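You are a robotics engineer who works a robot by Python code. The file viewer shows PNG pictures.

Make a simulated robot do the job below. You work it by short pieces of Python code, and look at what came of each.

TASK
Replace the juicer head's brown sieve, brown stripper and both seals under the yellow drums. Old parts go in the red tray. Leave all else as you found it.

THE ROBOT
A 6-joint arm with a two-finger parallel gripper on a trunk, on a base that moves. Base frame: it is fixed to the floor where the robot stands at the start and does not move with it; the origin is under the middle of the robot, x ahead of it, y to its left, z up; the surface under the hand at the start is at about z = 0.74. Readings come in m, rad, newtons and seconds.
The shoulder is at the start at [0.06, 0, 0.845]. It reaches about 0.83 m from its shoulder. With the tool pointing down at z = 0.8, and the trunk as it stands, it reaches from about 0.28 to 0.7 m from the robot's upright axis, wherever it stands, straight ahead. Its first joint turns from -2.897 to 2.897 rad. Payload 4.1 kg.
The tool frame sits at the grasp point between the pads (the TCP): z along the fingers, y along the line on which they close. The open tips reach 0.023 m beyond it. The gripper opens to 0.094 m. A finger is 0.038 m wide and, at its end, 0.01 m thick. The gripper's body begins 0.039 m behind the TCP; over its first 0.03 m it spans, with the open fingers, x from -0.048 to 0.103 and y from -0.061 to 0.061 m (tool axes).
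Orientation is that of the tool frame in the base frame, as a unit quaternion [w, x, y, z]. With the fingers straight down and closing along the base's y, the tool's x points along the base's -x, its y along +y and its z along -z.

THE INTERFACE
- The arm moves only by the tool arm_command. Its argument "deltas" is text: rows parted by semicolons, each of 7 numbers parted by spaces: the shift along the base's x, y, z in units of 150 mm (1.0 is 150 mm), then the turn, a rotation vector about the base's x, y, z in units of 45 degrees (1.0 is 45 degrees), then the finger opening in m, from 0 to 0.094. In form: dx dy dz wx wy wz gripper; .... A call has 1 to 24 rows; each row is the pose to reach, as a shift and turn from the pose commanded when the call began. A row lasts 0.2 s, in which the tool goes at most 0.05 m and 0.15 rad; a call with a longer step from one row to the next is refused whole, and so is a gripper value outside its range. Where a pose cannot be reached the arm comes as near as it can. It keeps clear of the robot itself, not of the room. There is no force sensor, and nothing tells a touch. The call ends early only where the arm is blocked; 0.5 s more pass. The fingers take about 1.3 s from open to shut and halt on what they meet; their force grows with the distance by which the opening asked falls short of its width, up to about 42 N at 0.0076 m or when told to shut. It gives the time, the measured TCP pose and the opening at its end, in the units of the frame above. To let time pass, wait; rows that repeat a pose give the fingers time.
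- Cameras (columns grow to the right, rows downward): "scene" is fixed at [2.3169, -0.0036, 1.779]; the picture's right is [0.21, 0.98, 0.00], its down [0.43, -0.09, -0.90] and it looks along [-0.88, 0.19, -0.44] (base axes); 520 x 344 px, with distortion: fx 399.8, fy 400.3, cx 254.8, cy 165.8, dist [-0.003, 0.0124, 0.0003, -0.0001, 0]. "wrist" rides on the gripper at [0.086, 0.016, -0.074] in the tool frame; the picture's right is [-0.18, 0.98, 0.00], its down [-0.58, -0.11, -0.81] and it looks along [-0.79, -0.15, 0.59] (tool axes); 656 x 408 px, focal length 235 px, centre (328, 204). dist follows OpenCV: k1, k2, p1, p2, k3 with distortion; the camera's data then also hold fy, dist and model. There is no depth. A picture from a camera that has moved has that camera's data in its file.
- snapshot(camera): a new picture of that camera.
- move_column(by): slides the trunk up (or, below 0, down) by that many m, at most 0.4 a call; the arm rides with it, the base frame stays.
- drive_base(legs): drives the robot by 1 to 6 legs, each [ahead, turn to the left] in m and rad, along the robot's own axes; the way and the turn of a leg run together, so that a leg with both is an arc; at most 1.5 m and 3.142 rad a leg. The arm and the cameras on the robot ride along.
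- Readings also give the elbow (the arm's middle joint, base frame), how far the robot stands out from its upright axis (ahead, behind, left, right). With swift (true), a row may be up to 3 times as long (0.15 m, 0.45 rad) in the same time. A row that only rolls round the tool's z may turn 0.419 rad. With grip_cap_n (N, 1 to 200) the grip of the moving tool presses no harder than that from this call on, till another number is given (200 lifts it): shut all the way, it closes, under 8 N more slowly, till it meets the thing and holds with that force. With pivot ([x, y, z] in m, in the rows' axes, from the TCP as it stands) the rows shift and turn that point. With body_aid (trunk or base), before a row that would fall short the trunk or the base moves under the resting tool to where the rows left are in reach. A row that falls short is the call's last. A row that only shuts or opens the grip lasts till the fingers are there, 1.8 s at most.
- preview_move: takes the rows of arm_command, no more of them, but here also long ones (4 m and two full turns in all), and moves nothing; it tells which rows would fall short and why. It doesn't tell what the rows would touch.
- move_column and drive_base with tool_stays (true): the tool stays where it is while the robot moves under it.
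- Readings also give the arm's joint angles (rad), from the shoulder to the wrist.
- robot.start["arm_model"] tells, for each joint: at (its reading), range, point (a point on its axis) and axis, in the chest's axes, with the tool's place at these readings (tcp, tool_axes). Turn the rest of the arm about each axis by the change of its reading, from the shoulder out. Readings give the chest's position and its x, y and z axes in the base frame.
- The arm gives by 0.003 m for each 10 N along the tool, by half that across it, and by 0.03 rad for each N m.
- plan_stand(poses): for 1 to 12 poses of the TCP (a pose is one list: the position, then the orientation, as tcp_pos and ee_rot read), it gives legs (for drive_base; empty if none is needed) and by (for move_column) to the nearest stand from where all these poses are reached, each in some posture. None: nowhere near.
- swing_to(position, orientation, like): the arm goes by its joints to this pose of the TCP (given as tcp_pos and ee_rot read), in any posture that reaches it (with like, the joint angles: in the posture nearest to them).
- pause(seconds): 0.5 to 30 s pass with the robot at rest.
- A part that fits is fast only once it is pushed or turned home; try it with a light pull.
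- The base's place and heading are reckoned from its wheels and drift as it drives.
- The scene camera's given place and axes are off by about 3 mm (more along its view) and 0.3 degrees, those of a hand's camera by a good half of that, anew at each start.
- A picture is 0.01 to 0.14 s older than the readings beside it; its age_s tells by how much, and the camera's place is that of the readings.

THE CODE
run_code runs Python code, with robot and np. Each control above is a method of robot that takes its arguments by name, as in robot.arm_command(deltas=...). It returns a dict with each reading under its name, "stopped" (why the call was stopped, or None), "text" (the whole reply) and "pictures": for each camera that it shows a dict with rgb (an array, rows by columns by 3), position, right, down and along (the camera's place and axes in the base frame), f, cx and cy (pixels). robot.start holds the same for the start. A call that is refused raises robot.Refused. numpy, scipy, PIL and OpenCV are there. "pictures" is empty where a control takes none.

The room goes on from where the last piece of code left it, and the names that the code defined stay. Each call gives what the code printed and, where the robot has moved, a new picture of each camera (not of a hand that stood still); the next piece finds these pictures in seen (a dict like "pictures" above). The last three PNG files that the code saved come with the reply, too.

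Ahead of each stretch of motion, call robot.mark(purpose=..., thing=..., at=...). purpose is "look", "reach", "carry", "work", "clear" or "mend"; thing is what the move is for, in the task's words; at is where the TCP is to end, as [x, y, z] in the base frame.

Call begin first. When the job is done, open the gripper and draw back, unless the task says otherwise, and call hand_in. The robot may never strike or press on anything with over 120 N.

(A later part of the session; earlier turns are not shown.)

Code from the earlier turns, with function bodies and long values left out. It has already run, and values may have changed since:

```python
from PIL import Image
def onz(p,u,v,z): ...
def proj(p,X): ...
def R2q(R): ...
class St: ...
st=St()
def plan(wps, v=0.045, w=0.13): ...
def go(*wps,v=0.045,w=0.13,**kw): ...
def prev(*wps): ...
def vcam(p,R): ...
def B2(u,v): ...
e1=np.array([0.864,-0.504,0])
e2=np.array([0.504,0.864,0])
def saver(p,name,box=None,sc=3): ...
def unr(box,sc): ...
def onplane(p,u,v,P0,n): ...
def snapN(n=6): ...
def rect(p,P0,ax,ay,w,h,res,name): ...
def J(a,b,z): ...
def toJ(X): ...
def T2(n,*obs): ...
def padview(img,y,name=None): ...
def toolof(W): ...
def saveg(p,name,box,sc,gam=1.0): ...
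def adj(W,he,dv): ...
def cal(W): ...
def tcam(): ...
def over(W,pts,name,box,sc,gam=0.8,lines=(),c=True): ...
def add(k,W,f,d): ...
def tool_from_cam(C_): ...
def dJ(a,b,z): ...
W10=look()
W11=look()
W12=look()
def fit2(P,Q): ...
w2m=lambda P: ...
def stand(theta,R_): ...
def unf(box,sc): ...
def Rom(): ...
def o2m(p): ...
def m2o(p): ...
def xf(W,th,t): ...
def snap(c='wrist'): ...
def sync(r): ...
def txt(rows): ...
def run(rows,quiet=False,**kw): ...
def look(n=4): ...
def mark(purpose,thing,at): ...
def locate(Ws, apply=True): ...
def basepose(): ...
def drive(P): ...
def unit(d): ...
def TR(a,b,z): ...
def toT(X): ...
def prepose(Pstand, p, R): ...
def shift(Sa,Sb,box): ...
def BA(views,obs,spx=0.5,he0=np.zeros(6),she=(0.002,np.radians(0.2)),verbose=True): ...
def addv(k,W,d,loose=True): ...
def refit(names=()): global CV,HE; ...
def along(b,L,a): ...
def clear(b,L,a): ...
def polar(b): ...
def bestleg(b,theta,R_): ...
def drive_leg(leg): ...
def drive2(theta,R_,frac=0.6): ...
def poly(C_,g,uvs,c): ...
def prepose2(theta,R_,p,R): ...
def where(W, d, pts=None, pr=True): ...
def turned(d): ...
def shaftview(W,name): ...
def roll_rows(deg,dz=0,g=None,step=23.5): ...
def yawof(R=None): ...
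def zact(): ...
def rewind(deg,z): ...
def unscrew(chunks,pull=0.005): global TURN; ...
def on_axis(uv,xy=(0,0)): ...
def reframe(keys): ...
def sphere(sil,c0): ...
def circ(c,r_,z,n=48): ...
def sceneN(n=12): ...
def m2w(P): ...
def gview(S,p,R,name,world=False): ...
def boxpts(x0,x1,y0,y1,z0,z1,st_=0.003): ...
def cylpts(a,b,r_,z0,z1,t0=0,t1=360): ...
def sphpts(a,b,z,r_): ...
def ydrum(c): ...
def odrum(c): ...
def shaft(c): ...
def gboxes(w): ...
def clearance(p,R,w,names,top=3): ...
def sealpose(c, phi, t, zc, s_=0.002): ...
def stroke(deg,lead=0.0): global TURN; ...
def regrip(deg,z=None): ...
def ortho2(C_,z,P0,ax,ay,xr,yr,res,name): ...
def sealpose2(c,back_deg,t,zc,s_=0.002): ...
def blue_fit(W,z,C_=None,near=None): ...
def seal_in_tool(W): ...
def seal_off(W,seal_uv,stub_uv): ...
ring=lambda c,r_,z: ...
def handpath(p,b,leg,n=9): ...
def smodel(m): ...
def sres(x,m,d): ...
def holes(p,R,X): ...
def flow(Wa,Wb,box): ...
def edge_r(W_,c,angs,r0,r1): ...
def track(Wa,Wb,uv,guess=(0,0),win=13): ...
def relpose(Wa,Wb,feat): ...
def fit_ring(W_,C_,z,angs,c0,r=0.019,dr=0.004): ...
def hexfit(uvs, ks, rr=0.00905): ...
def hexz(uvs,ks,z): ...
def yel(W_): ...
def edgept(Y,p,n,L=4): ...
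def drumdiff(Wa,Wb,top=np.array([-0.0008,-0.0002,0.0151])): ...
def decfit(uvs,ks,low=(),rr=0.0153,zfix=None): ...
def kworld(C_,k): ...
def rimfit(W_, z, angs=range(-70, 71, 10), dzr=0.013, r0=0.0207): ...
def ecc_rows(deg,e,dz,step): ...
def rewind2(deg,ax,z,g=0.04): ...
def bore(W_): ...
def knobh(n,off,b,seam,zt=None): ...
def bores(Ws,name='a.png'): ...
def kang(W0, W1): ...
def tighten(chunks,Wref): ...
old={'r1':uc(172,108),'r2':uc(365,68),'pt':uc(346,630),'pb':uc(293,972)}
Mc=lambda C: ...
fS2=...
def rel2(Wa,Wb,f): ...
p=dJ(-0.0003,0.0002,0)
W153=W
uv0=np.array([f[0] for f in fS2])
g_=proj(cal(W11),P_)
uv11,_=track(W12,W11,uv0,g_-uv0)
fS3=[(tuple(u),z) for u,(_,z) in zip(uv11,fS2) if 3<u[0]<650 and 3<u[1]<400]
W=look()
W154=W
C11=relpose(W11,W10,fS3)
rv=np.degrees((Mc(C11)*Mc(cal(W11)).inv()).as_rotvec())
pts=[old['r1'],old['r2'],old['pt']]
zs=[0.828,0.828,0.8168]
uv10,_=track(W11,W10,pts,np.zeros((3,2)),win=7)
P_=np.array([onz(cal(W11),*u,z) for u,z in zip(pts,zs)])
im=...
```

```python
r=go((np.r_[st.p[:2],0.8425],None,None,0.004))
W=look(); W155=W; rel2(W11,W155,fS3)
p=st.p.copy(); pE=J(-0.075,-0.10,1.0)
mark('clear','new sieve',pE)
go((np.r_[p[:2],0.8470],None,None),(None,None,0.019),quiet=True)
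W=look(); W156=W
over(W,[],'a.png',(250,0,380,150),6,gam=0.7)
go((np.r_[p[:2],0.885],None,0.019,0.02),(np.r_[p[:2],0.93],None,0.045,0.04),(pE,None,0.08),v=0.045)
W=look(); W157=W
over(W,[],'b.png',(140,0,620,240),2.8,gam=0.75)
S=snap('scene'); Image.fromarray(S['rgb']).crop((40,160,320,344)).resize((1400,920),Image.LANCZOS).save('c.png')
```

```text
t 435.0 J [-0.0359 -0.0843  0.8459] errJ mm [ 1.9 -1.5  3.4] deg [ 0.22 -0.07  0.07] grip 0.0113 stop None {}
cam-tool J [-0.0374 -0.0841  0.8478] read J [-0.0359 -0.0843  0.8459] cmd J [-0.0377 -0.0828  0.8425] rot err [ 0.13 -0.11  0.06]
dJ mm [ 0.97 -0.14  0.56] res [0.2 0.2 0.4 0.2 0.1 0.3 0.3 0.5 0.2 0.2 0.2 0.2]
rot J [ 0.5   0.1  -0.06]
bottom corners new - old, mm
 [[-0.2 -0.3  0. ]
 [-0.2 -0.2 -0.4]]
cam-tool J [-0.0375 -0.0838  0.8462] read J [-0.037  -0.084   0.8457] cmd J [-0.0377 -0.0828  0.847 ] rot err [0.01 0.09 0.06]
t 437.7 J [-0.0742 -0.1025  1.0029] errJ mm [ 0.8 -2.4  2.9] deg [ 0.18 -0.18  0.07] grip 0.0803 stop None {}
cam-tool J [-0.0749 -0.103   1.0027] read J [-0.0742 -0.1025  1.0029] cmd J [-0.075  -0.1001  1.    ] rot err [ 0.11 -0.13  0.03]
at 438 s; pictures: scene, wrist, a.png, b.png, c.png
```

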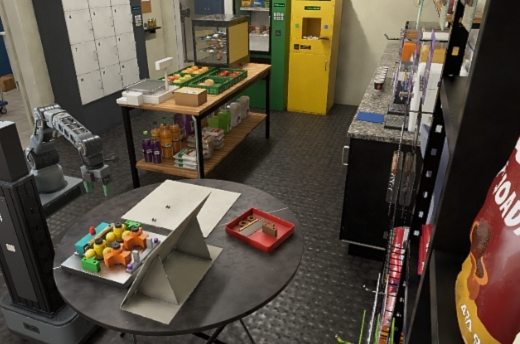

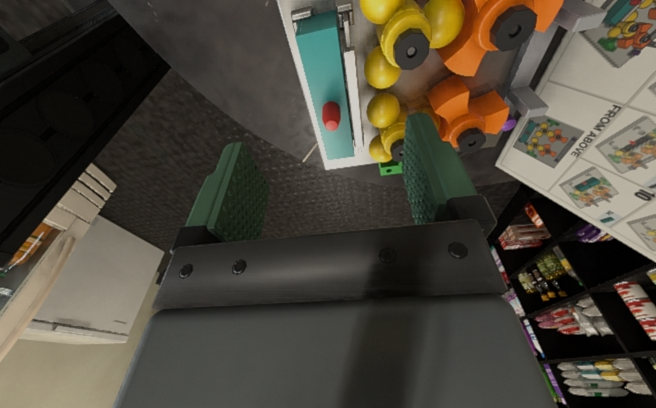

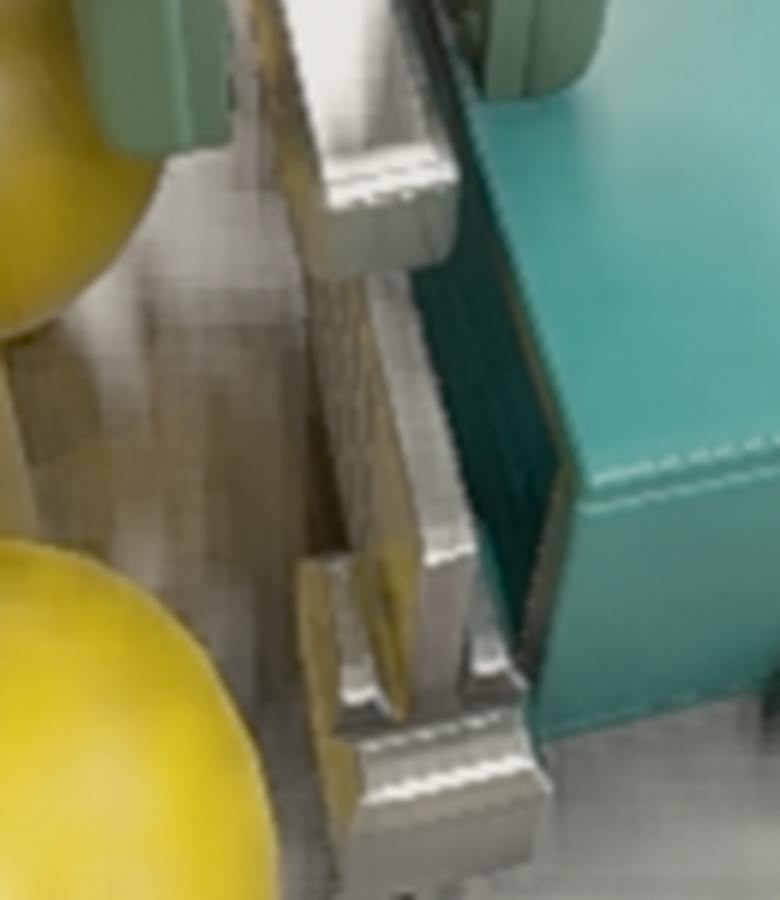

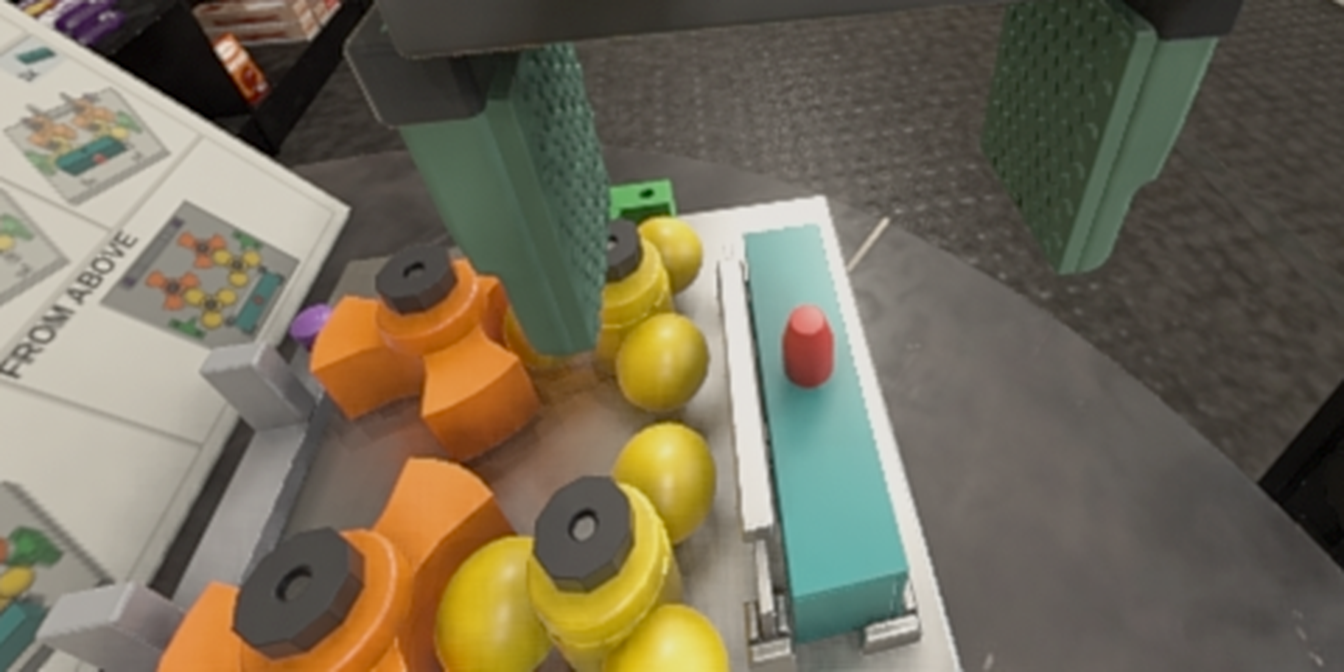

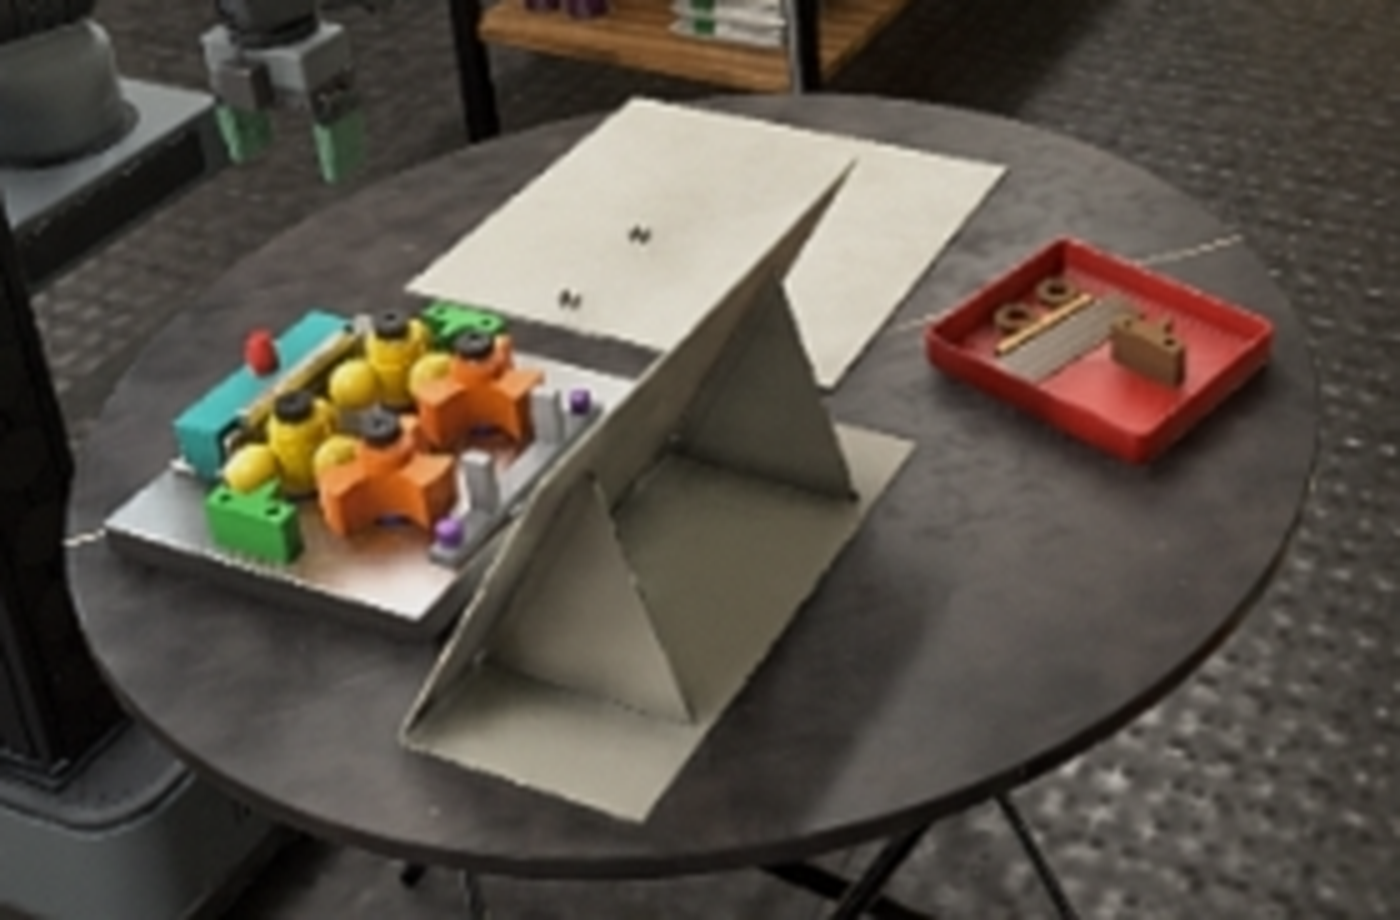

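```python
A=robot.start['pictures']['scene']['rgb']; B=S['rgb']
f=lambda X:np.array(Image.fromarray(X).crop((50,170,310,340)).resize((910,595),Image.LANCZOS))
Image.fromarray(np.concatenate([f(A),f(B)],1)).save('a.png')
over(W,[J(-0.0045+0.0795,-0.0824,0.8168),J(-0.0045-0.0795,-0.0824,0.8168),J(-0.0045+0.059,-0.0824,0.828),J(-0.0045-0.059,-0.0824,0.828)],'b.png',(310,0,400,180),6,gam=1.1)
Image.fromarray(np.concatenate([A,B],1)).resize((1820,602),Image.LANCZOS).save('c.png')
```

```text
at 438 s; pictures: a.png, b.png, c.png
```

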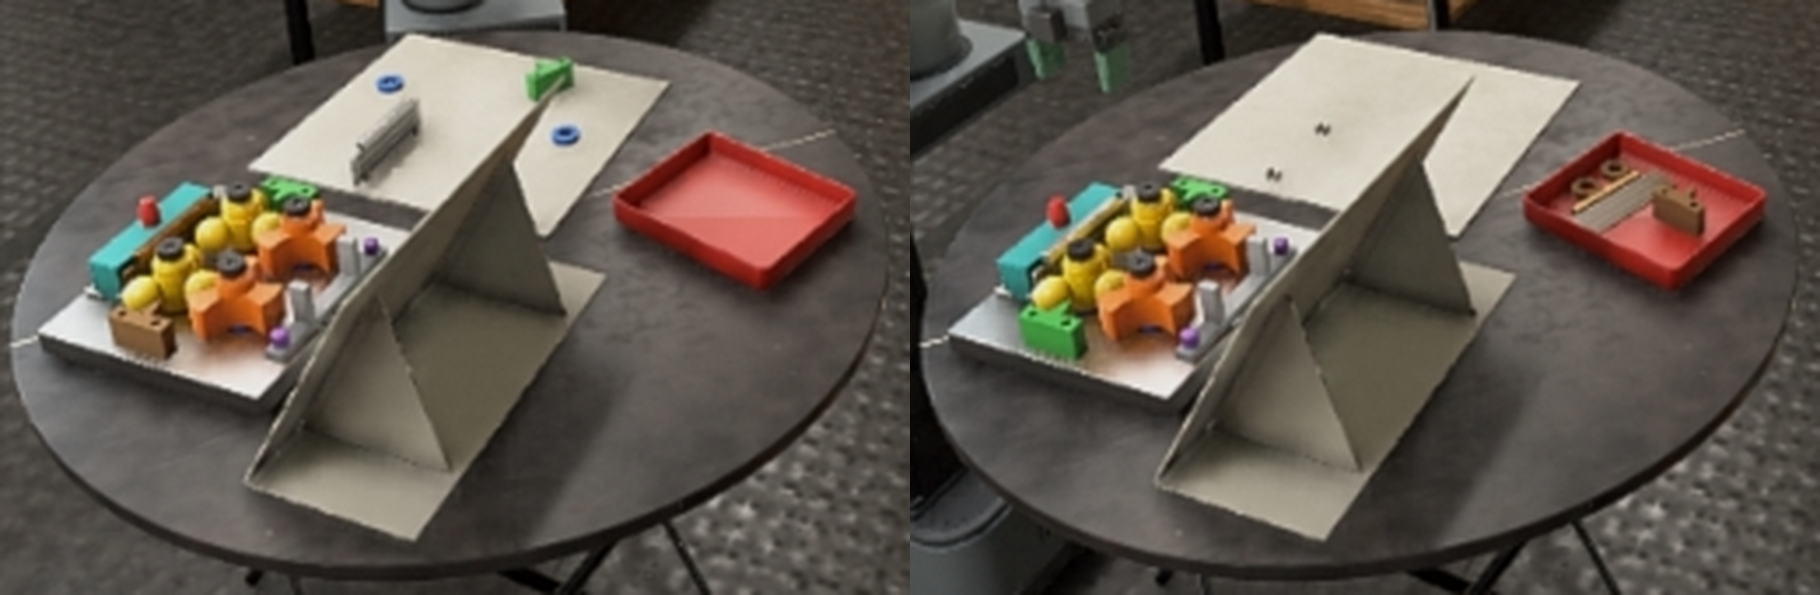

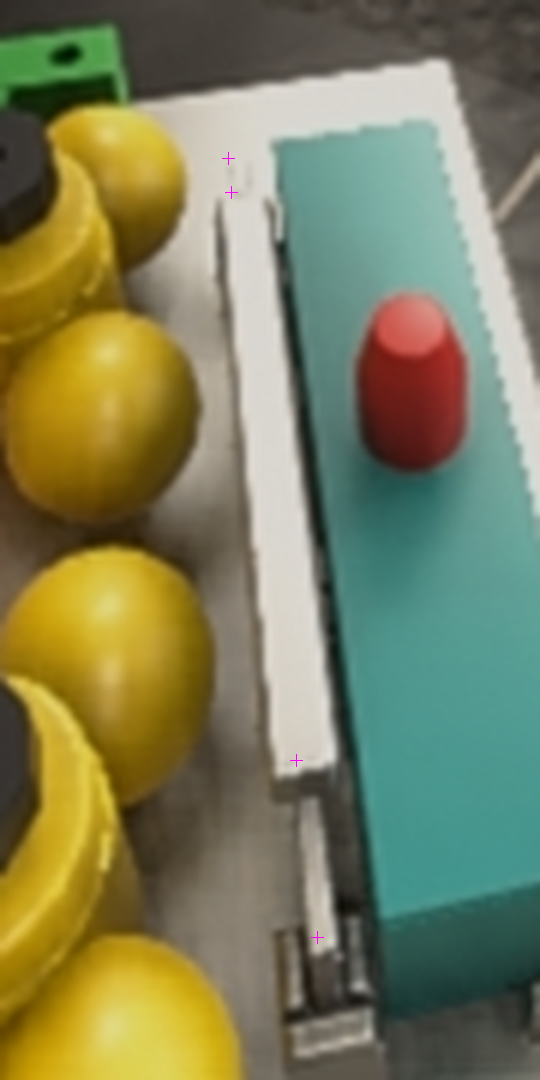

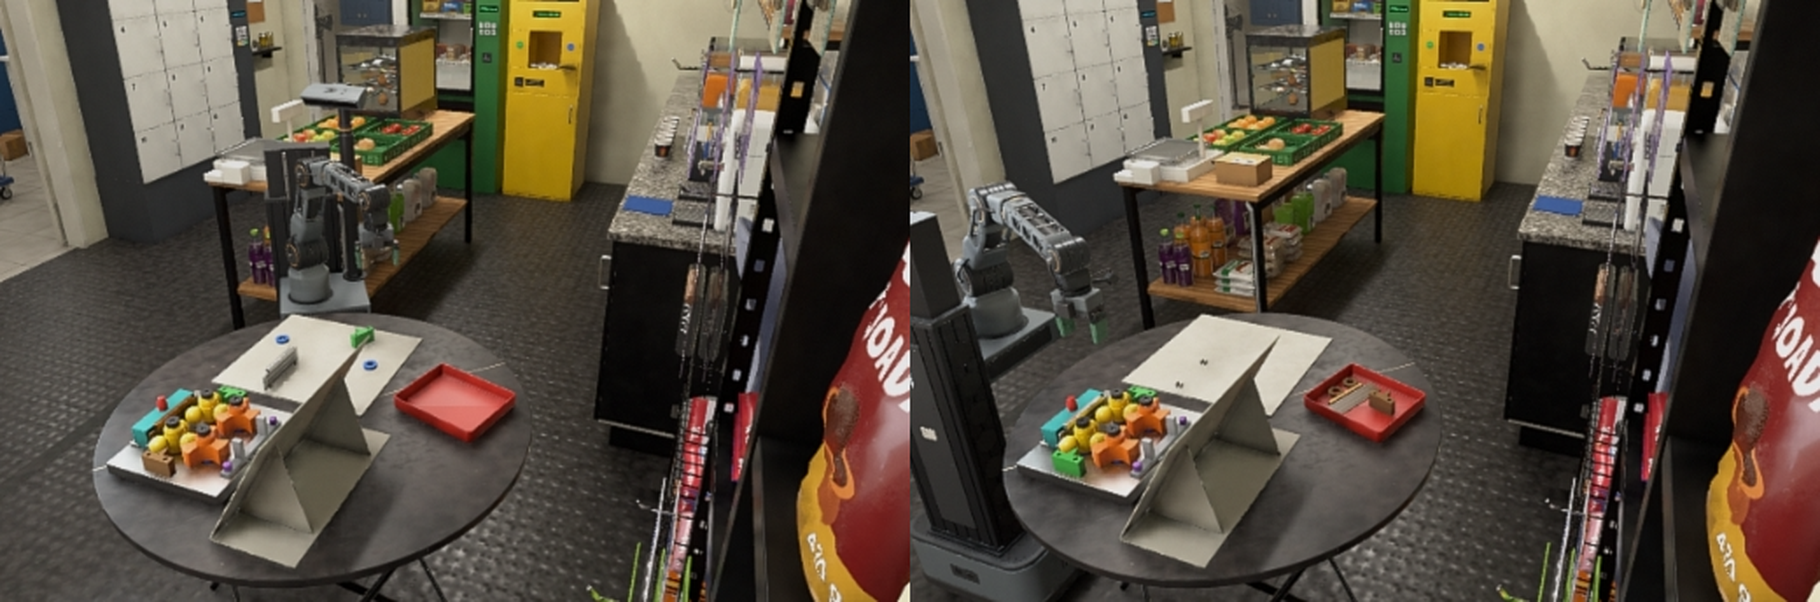

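Request:
hand_in()

```text
Handed in.
```

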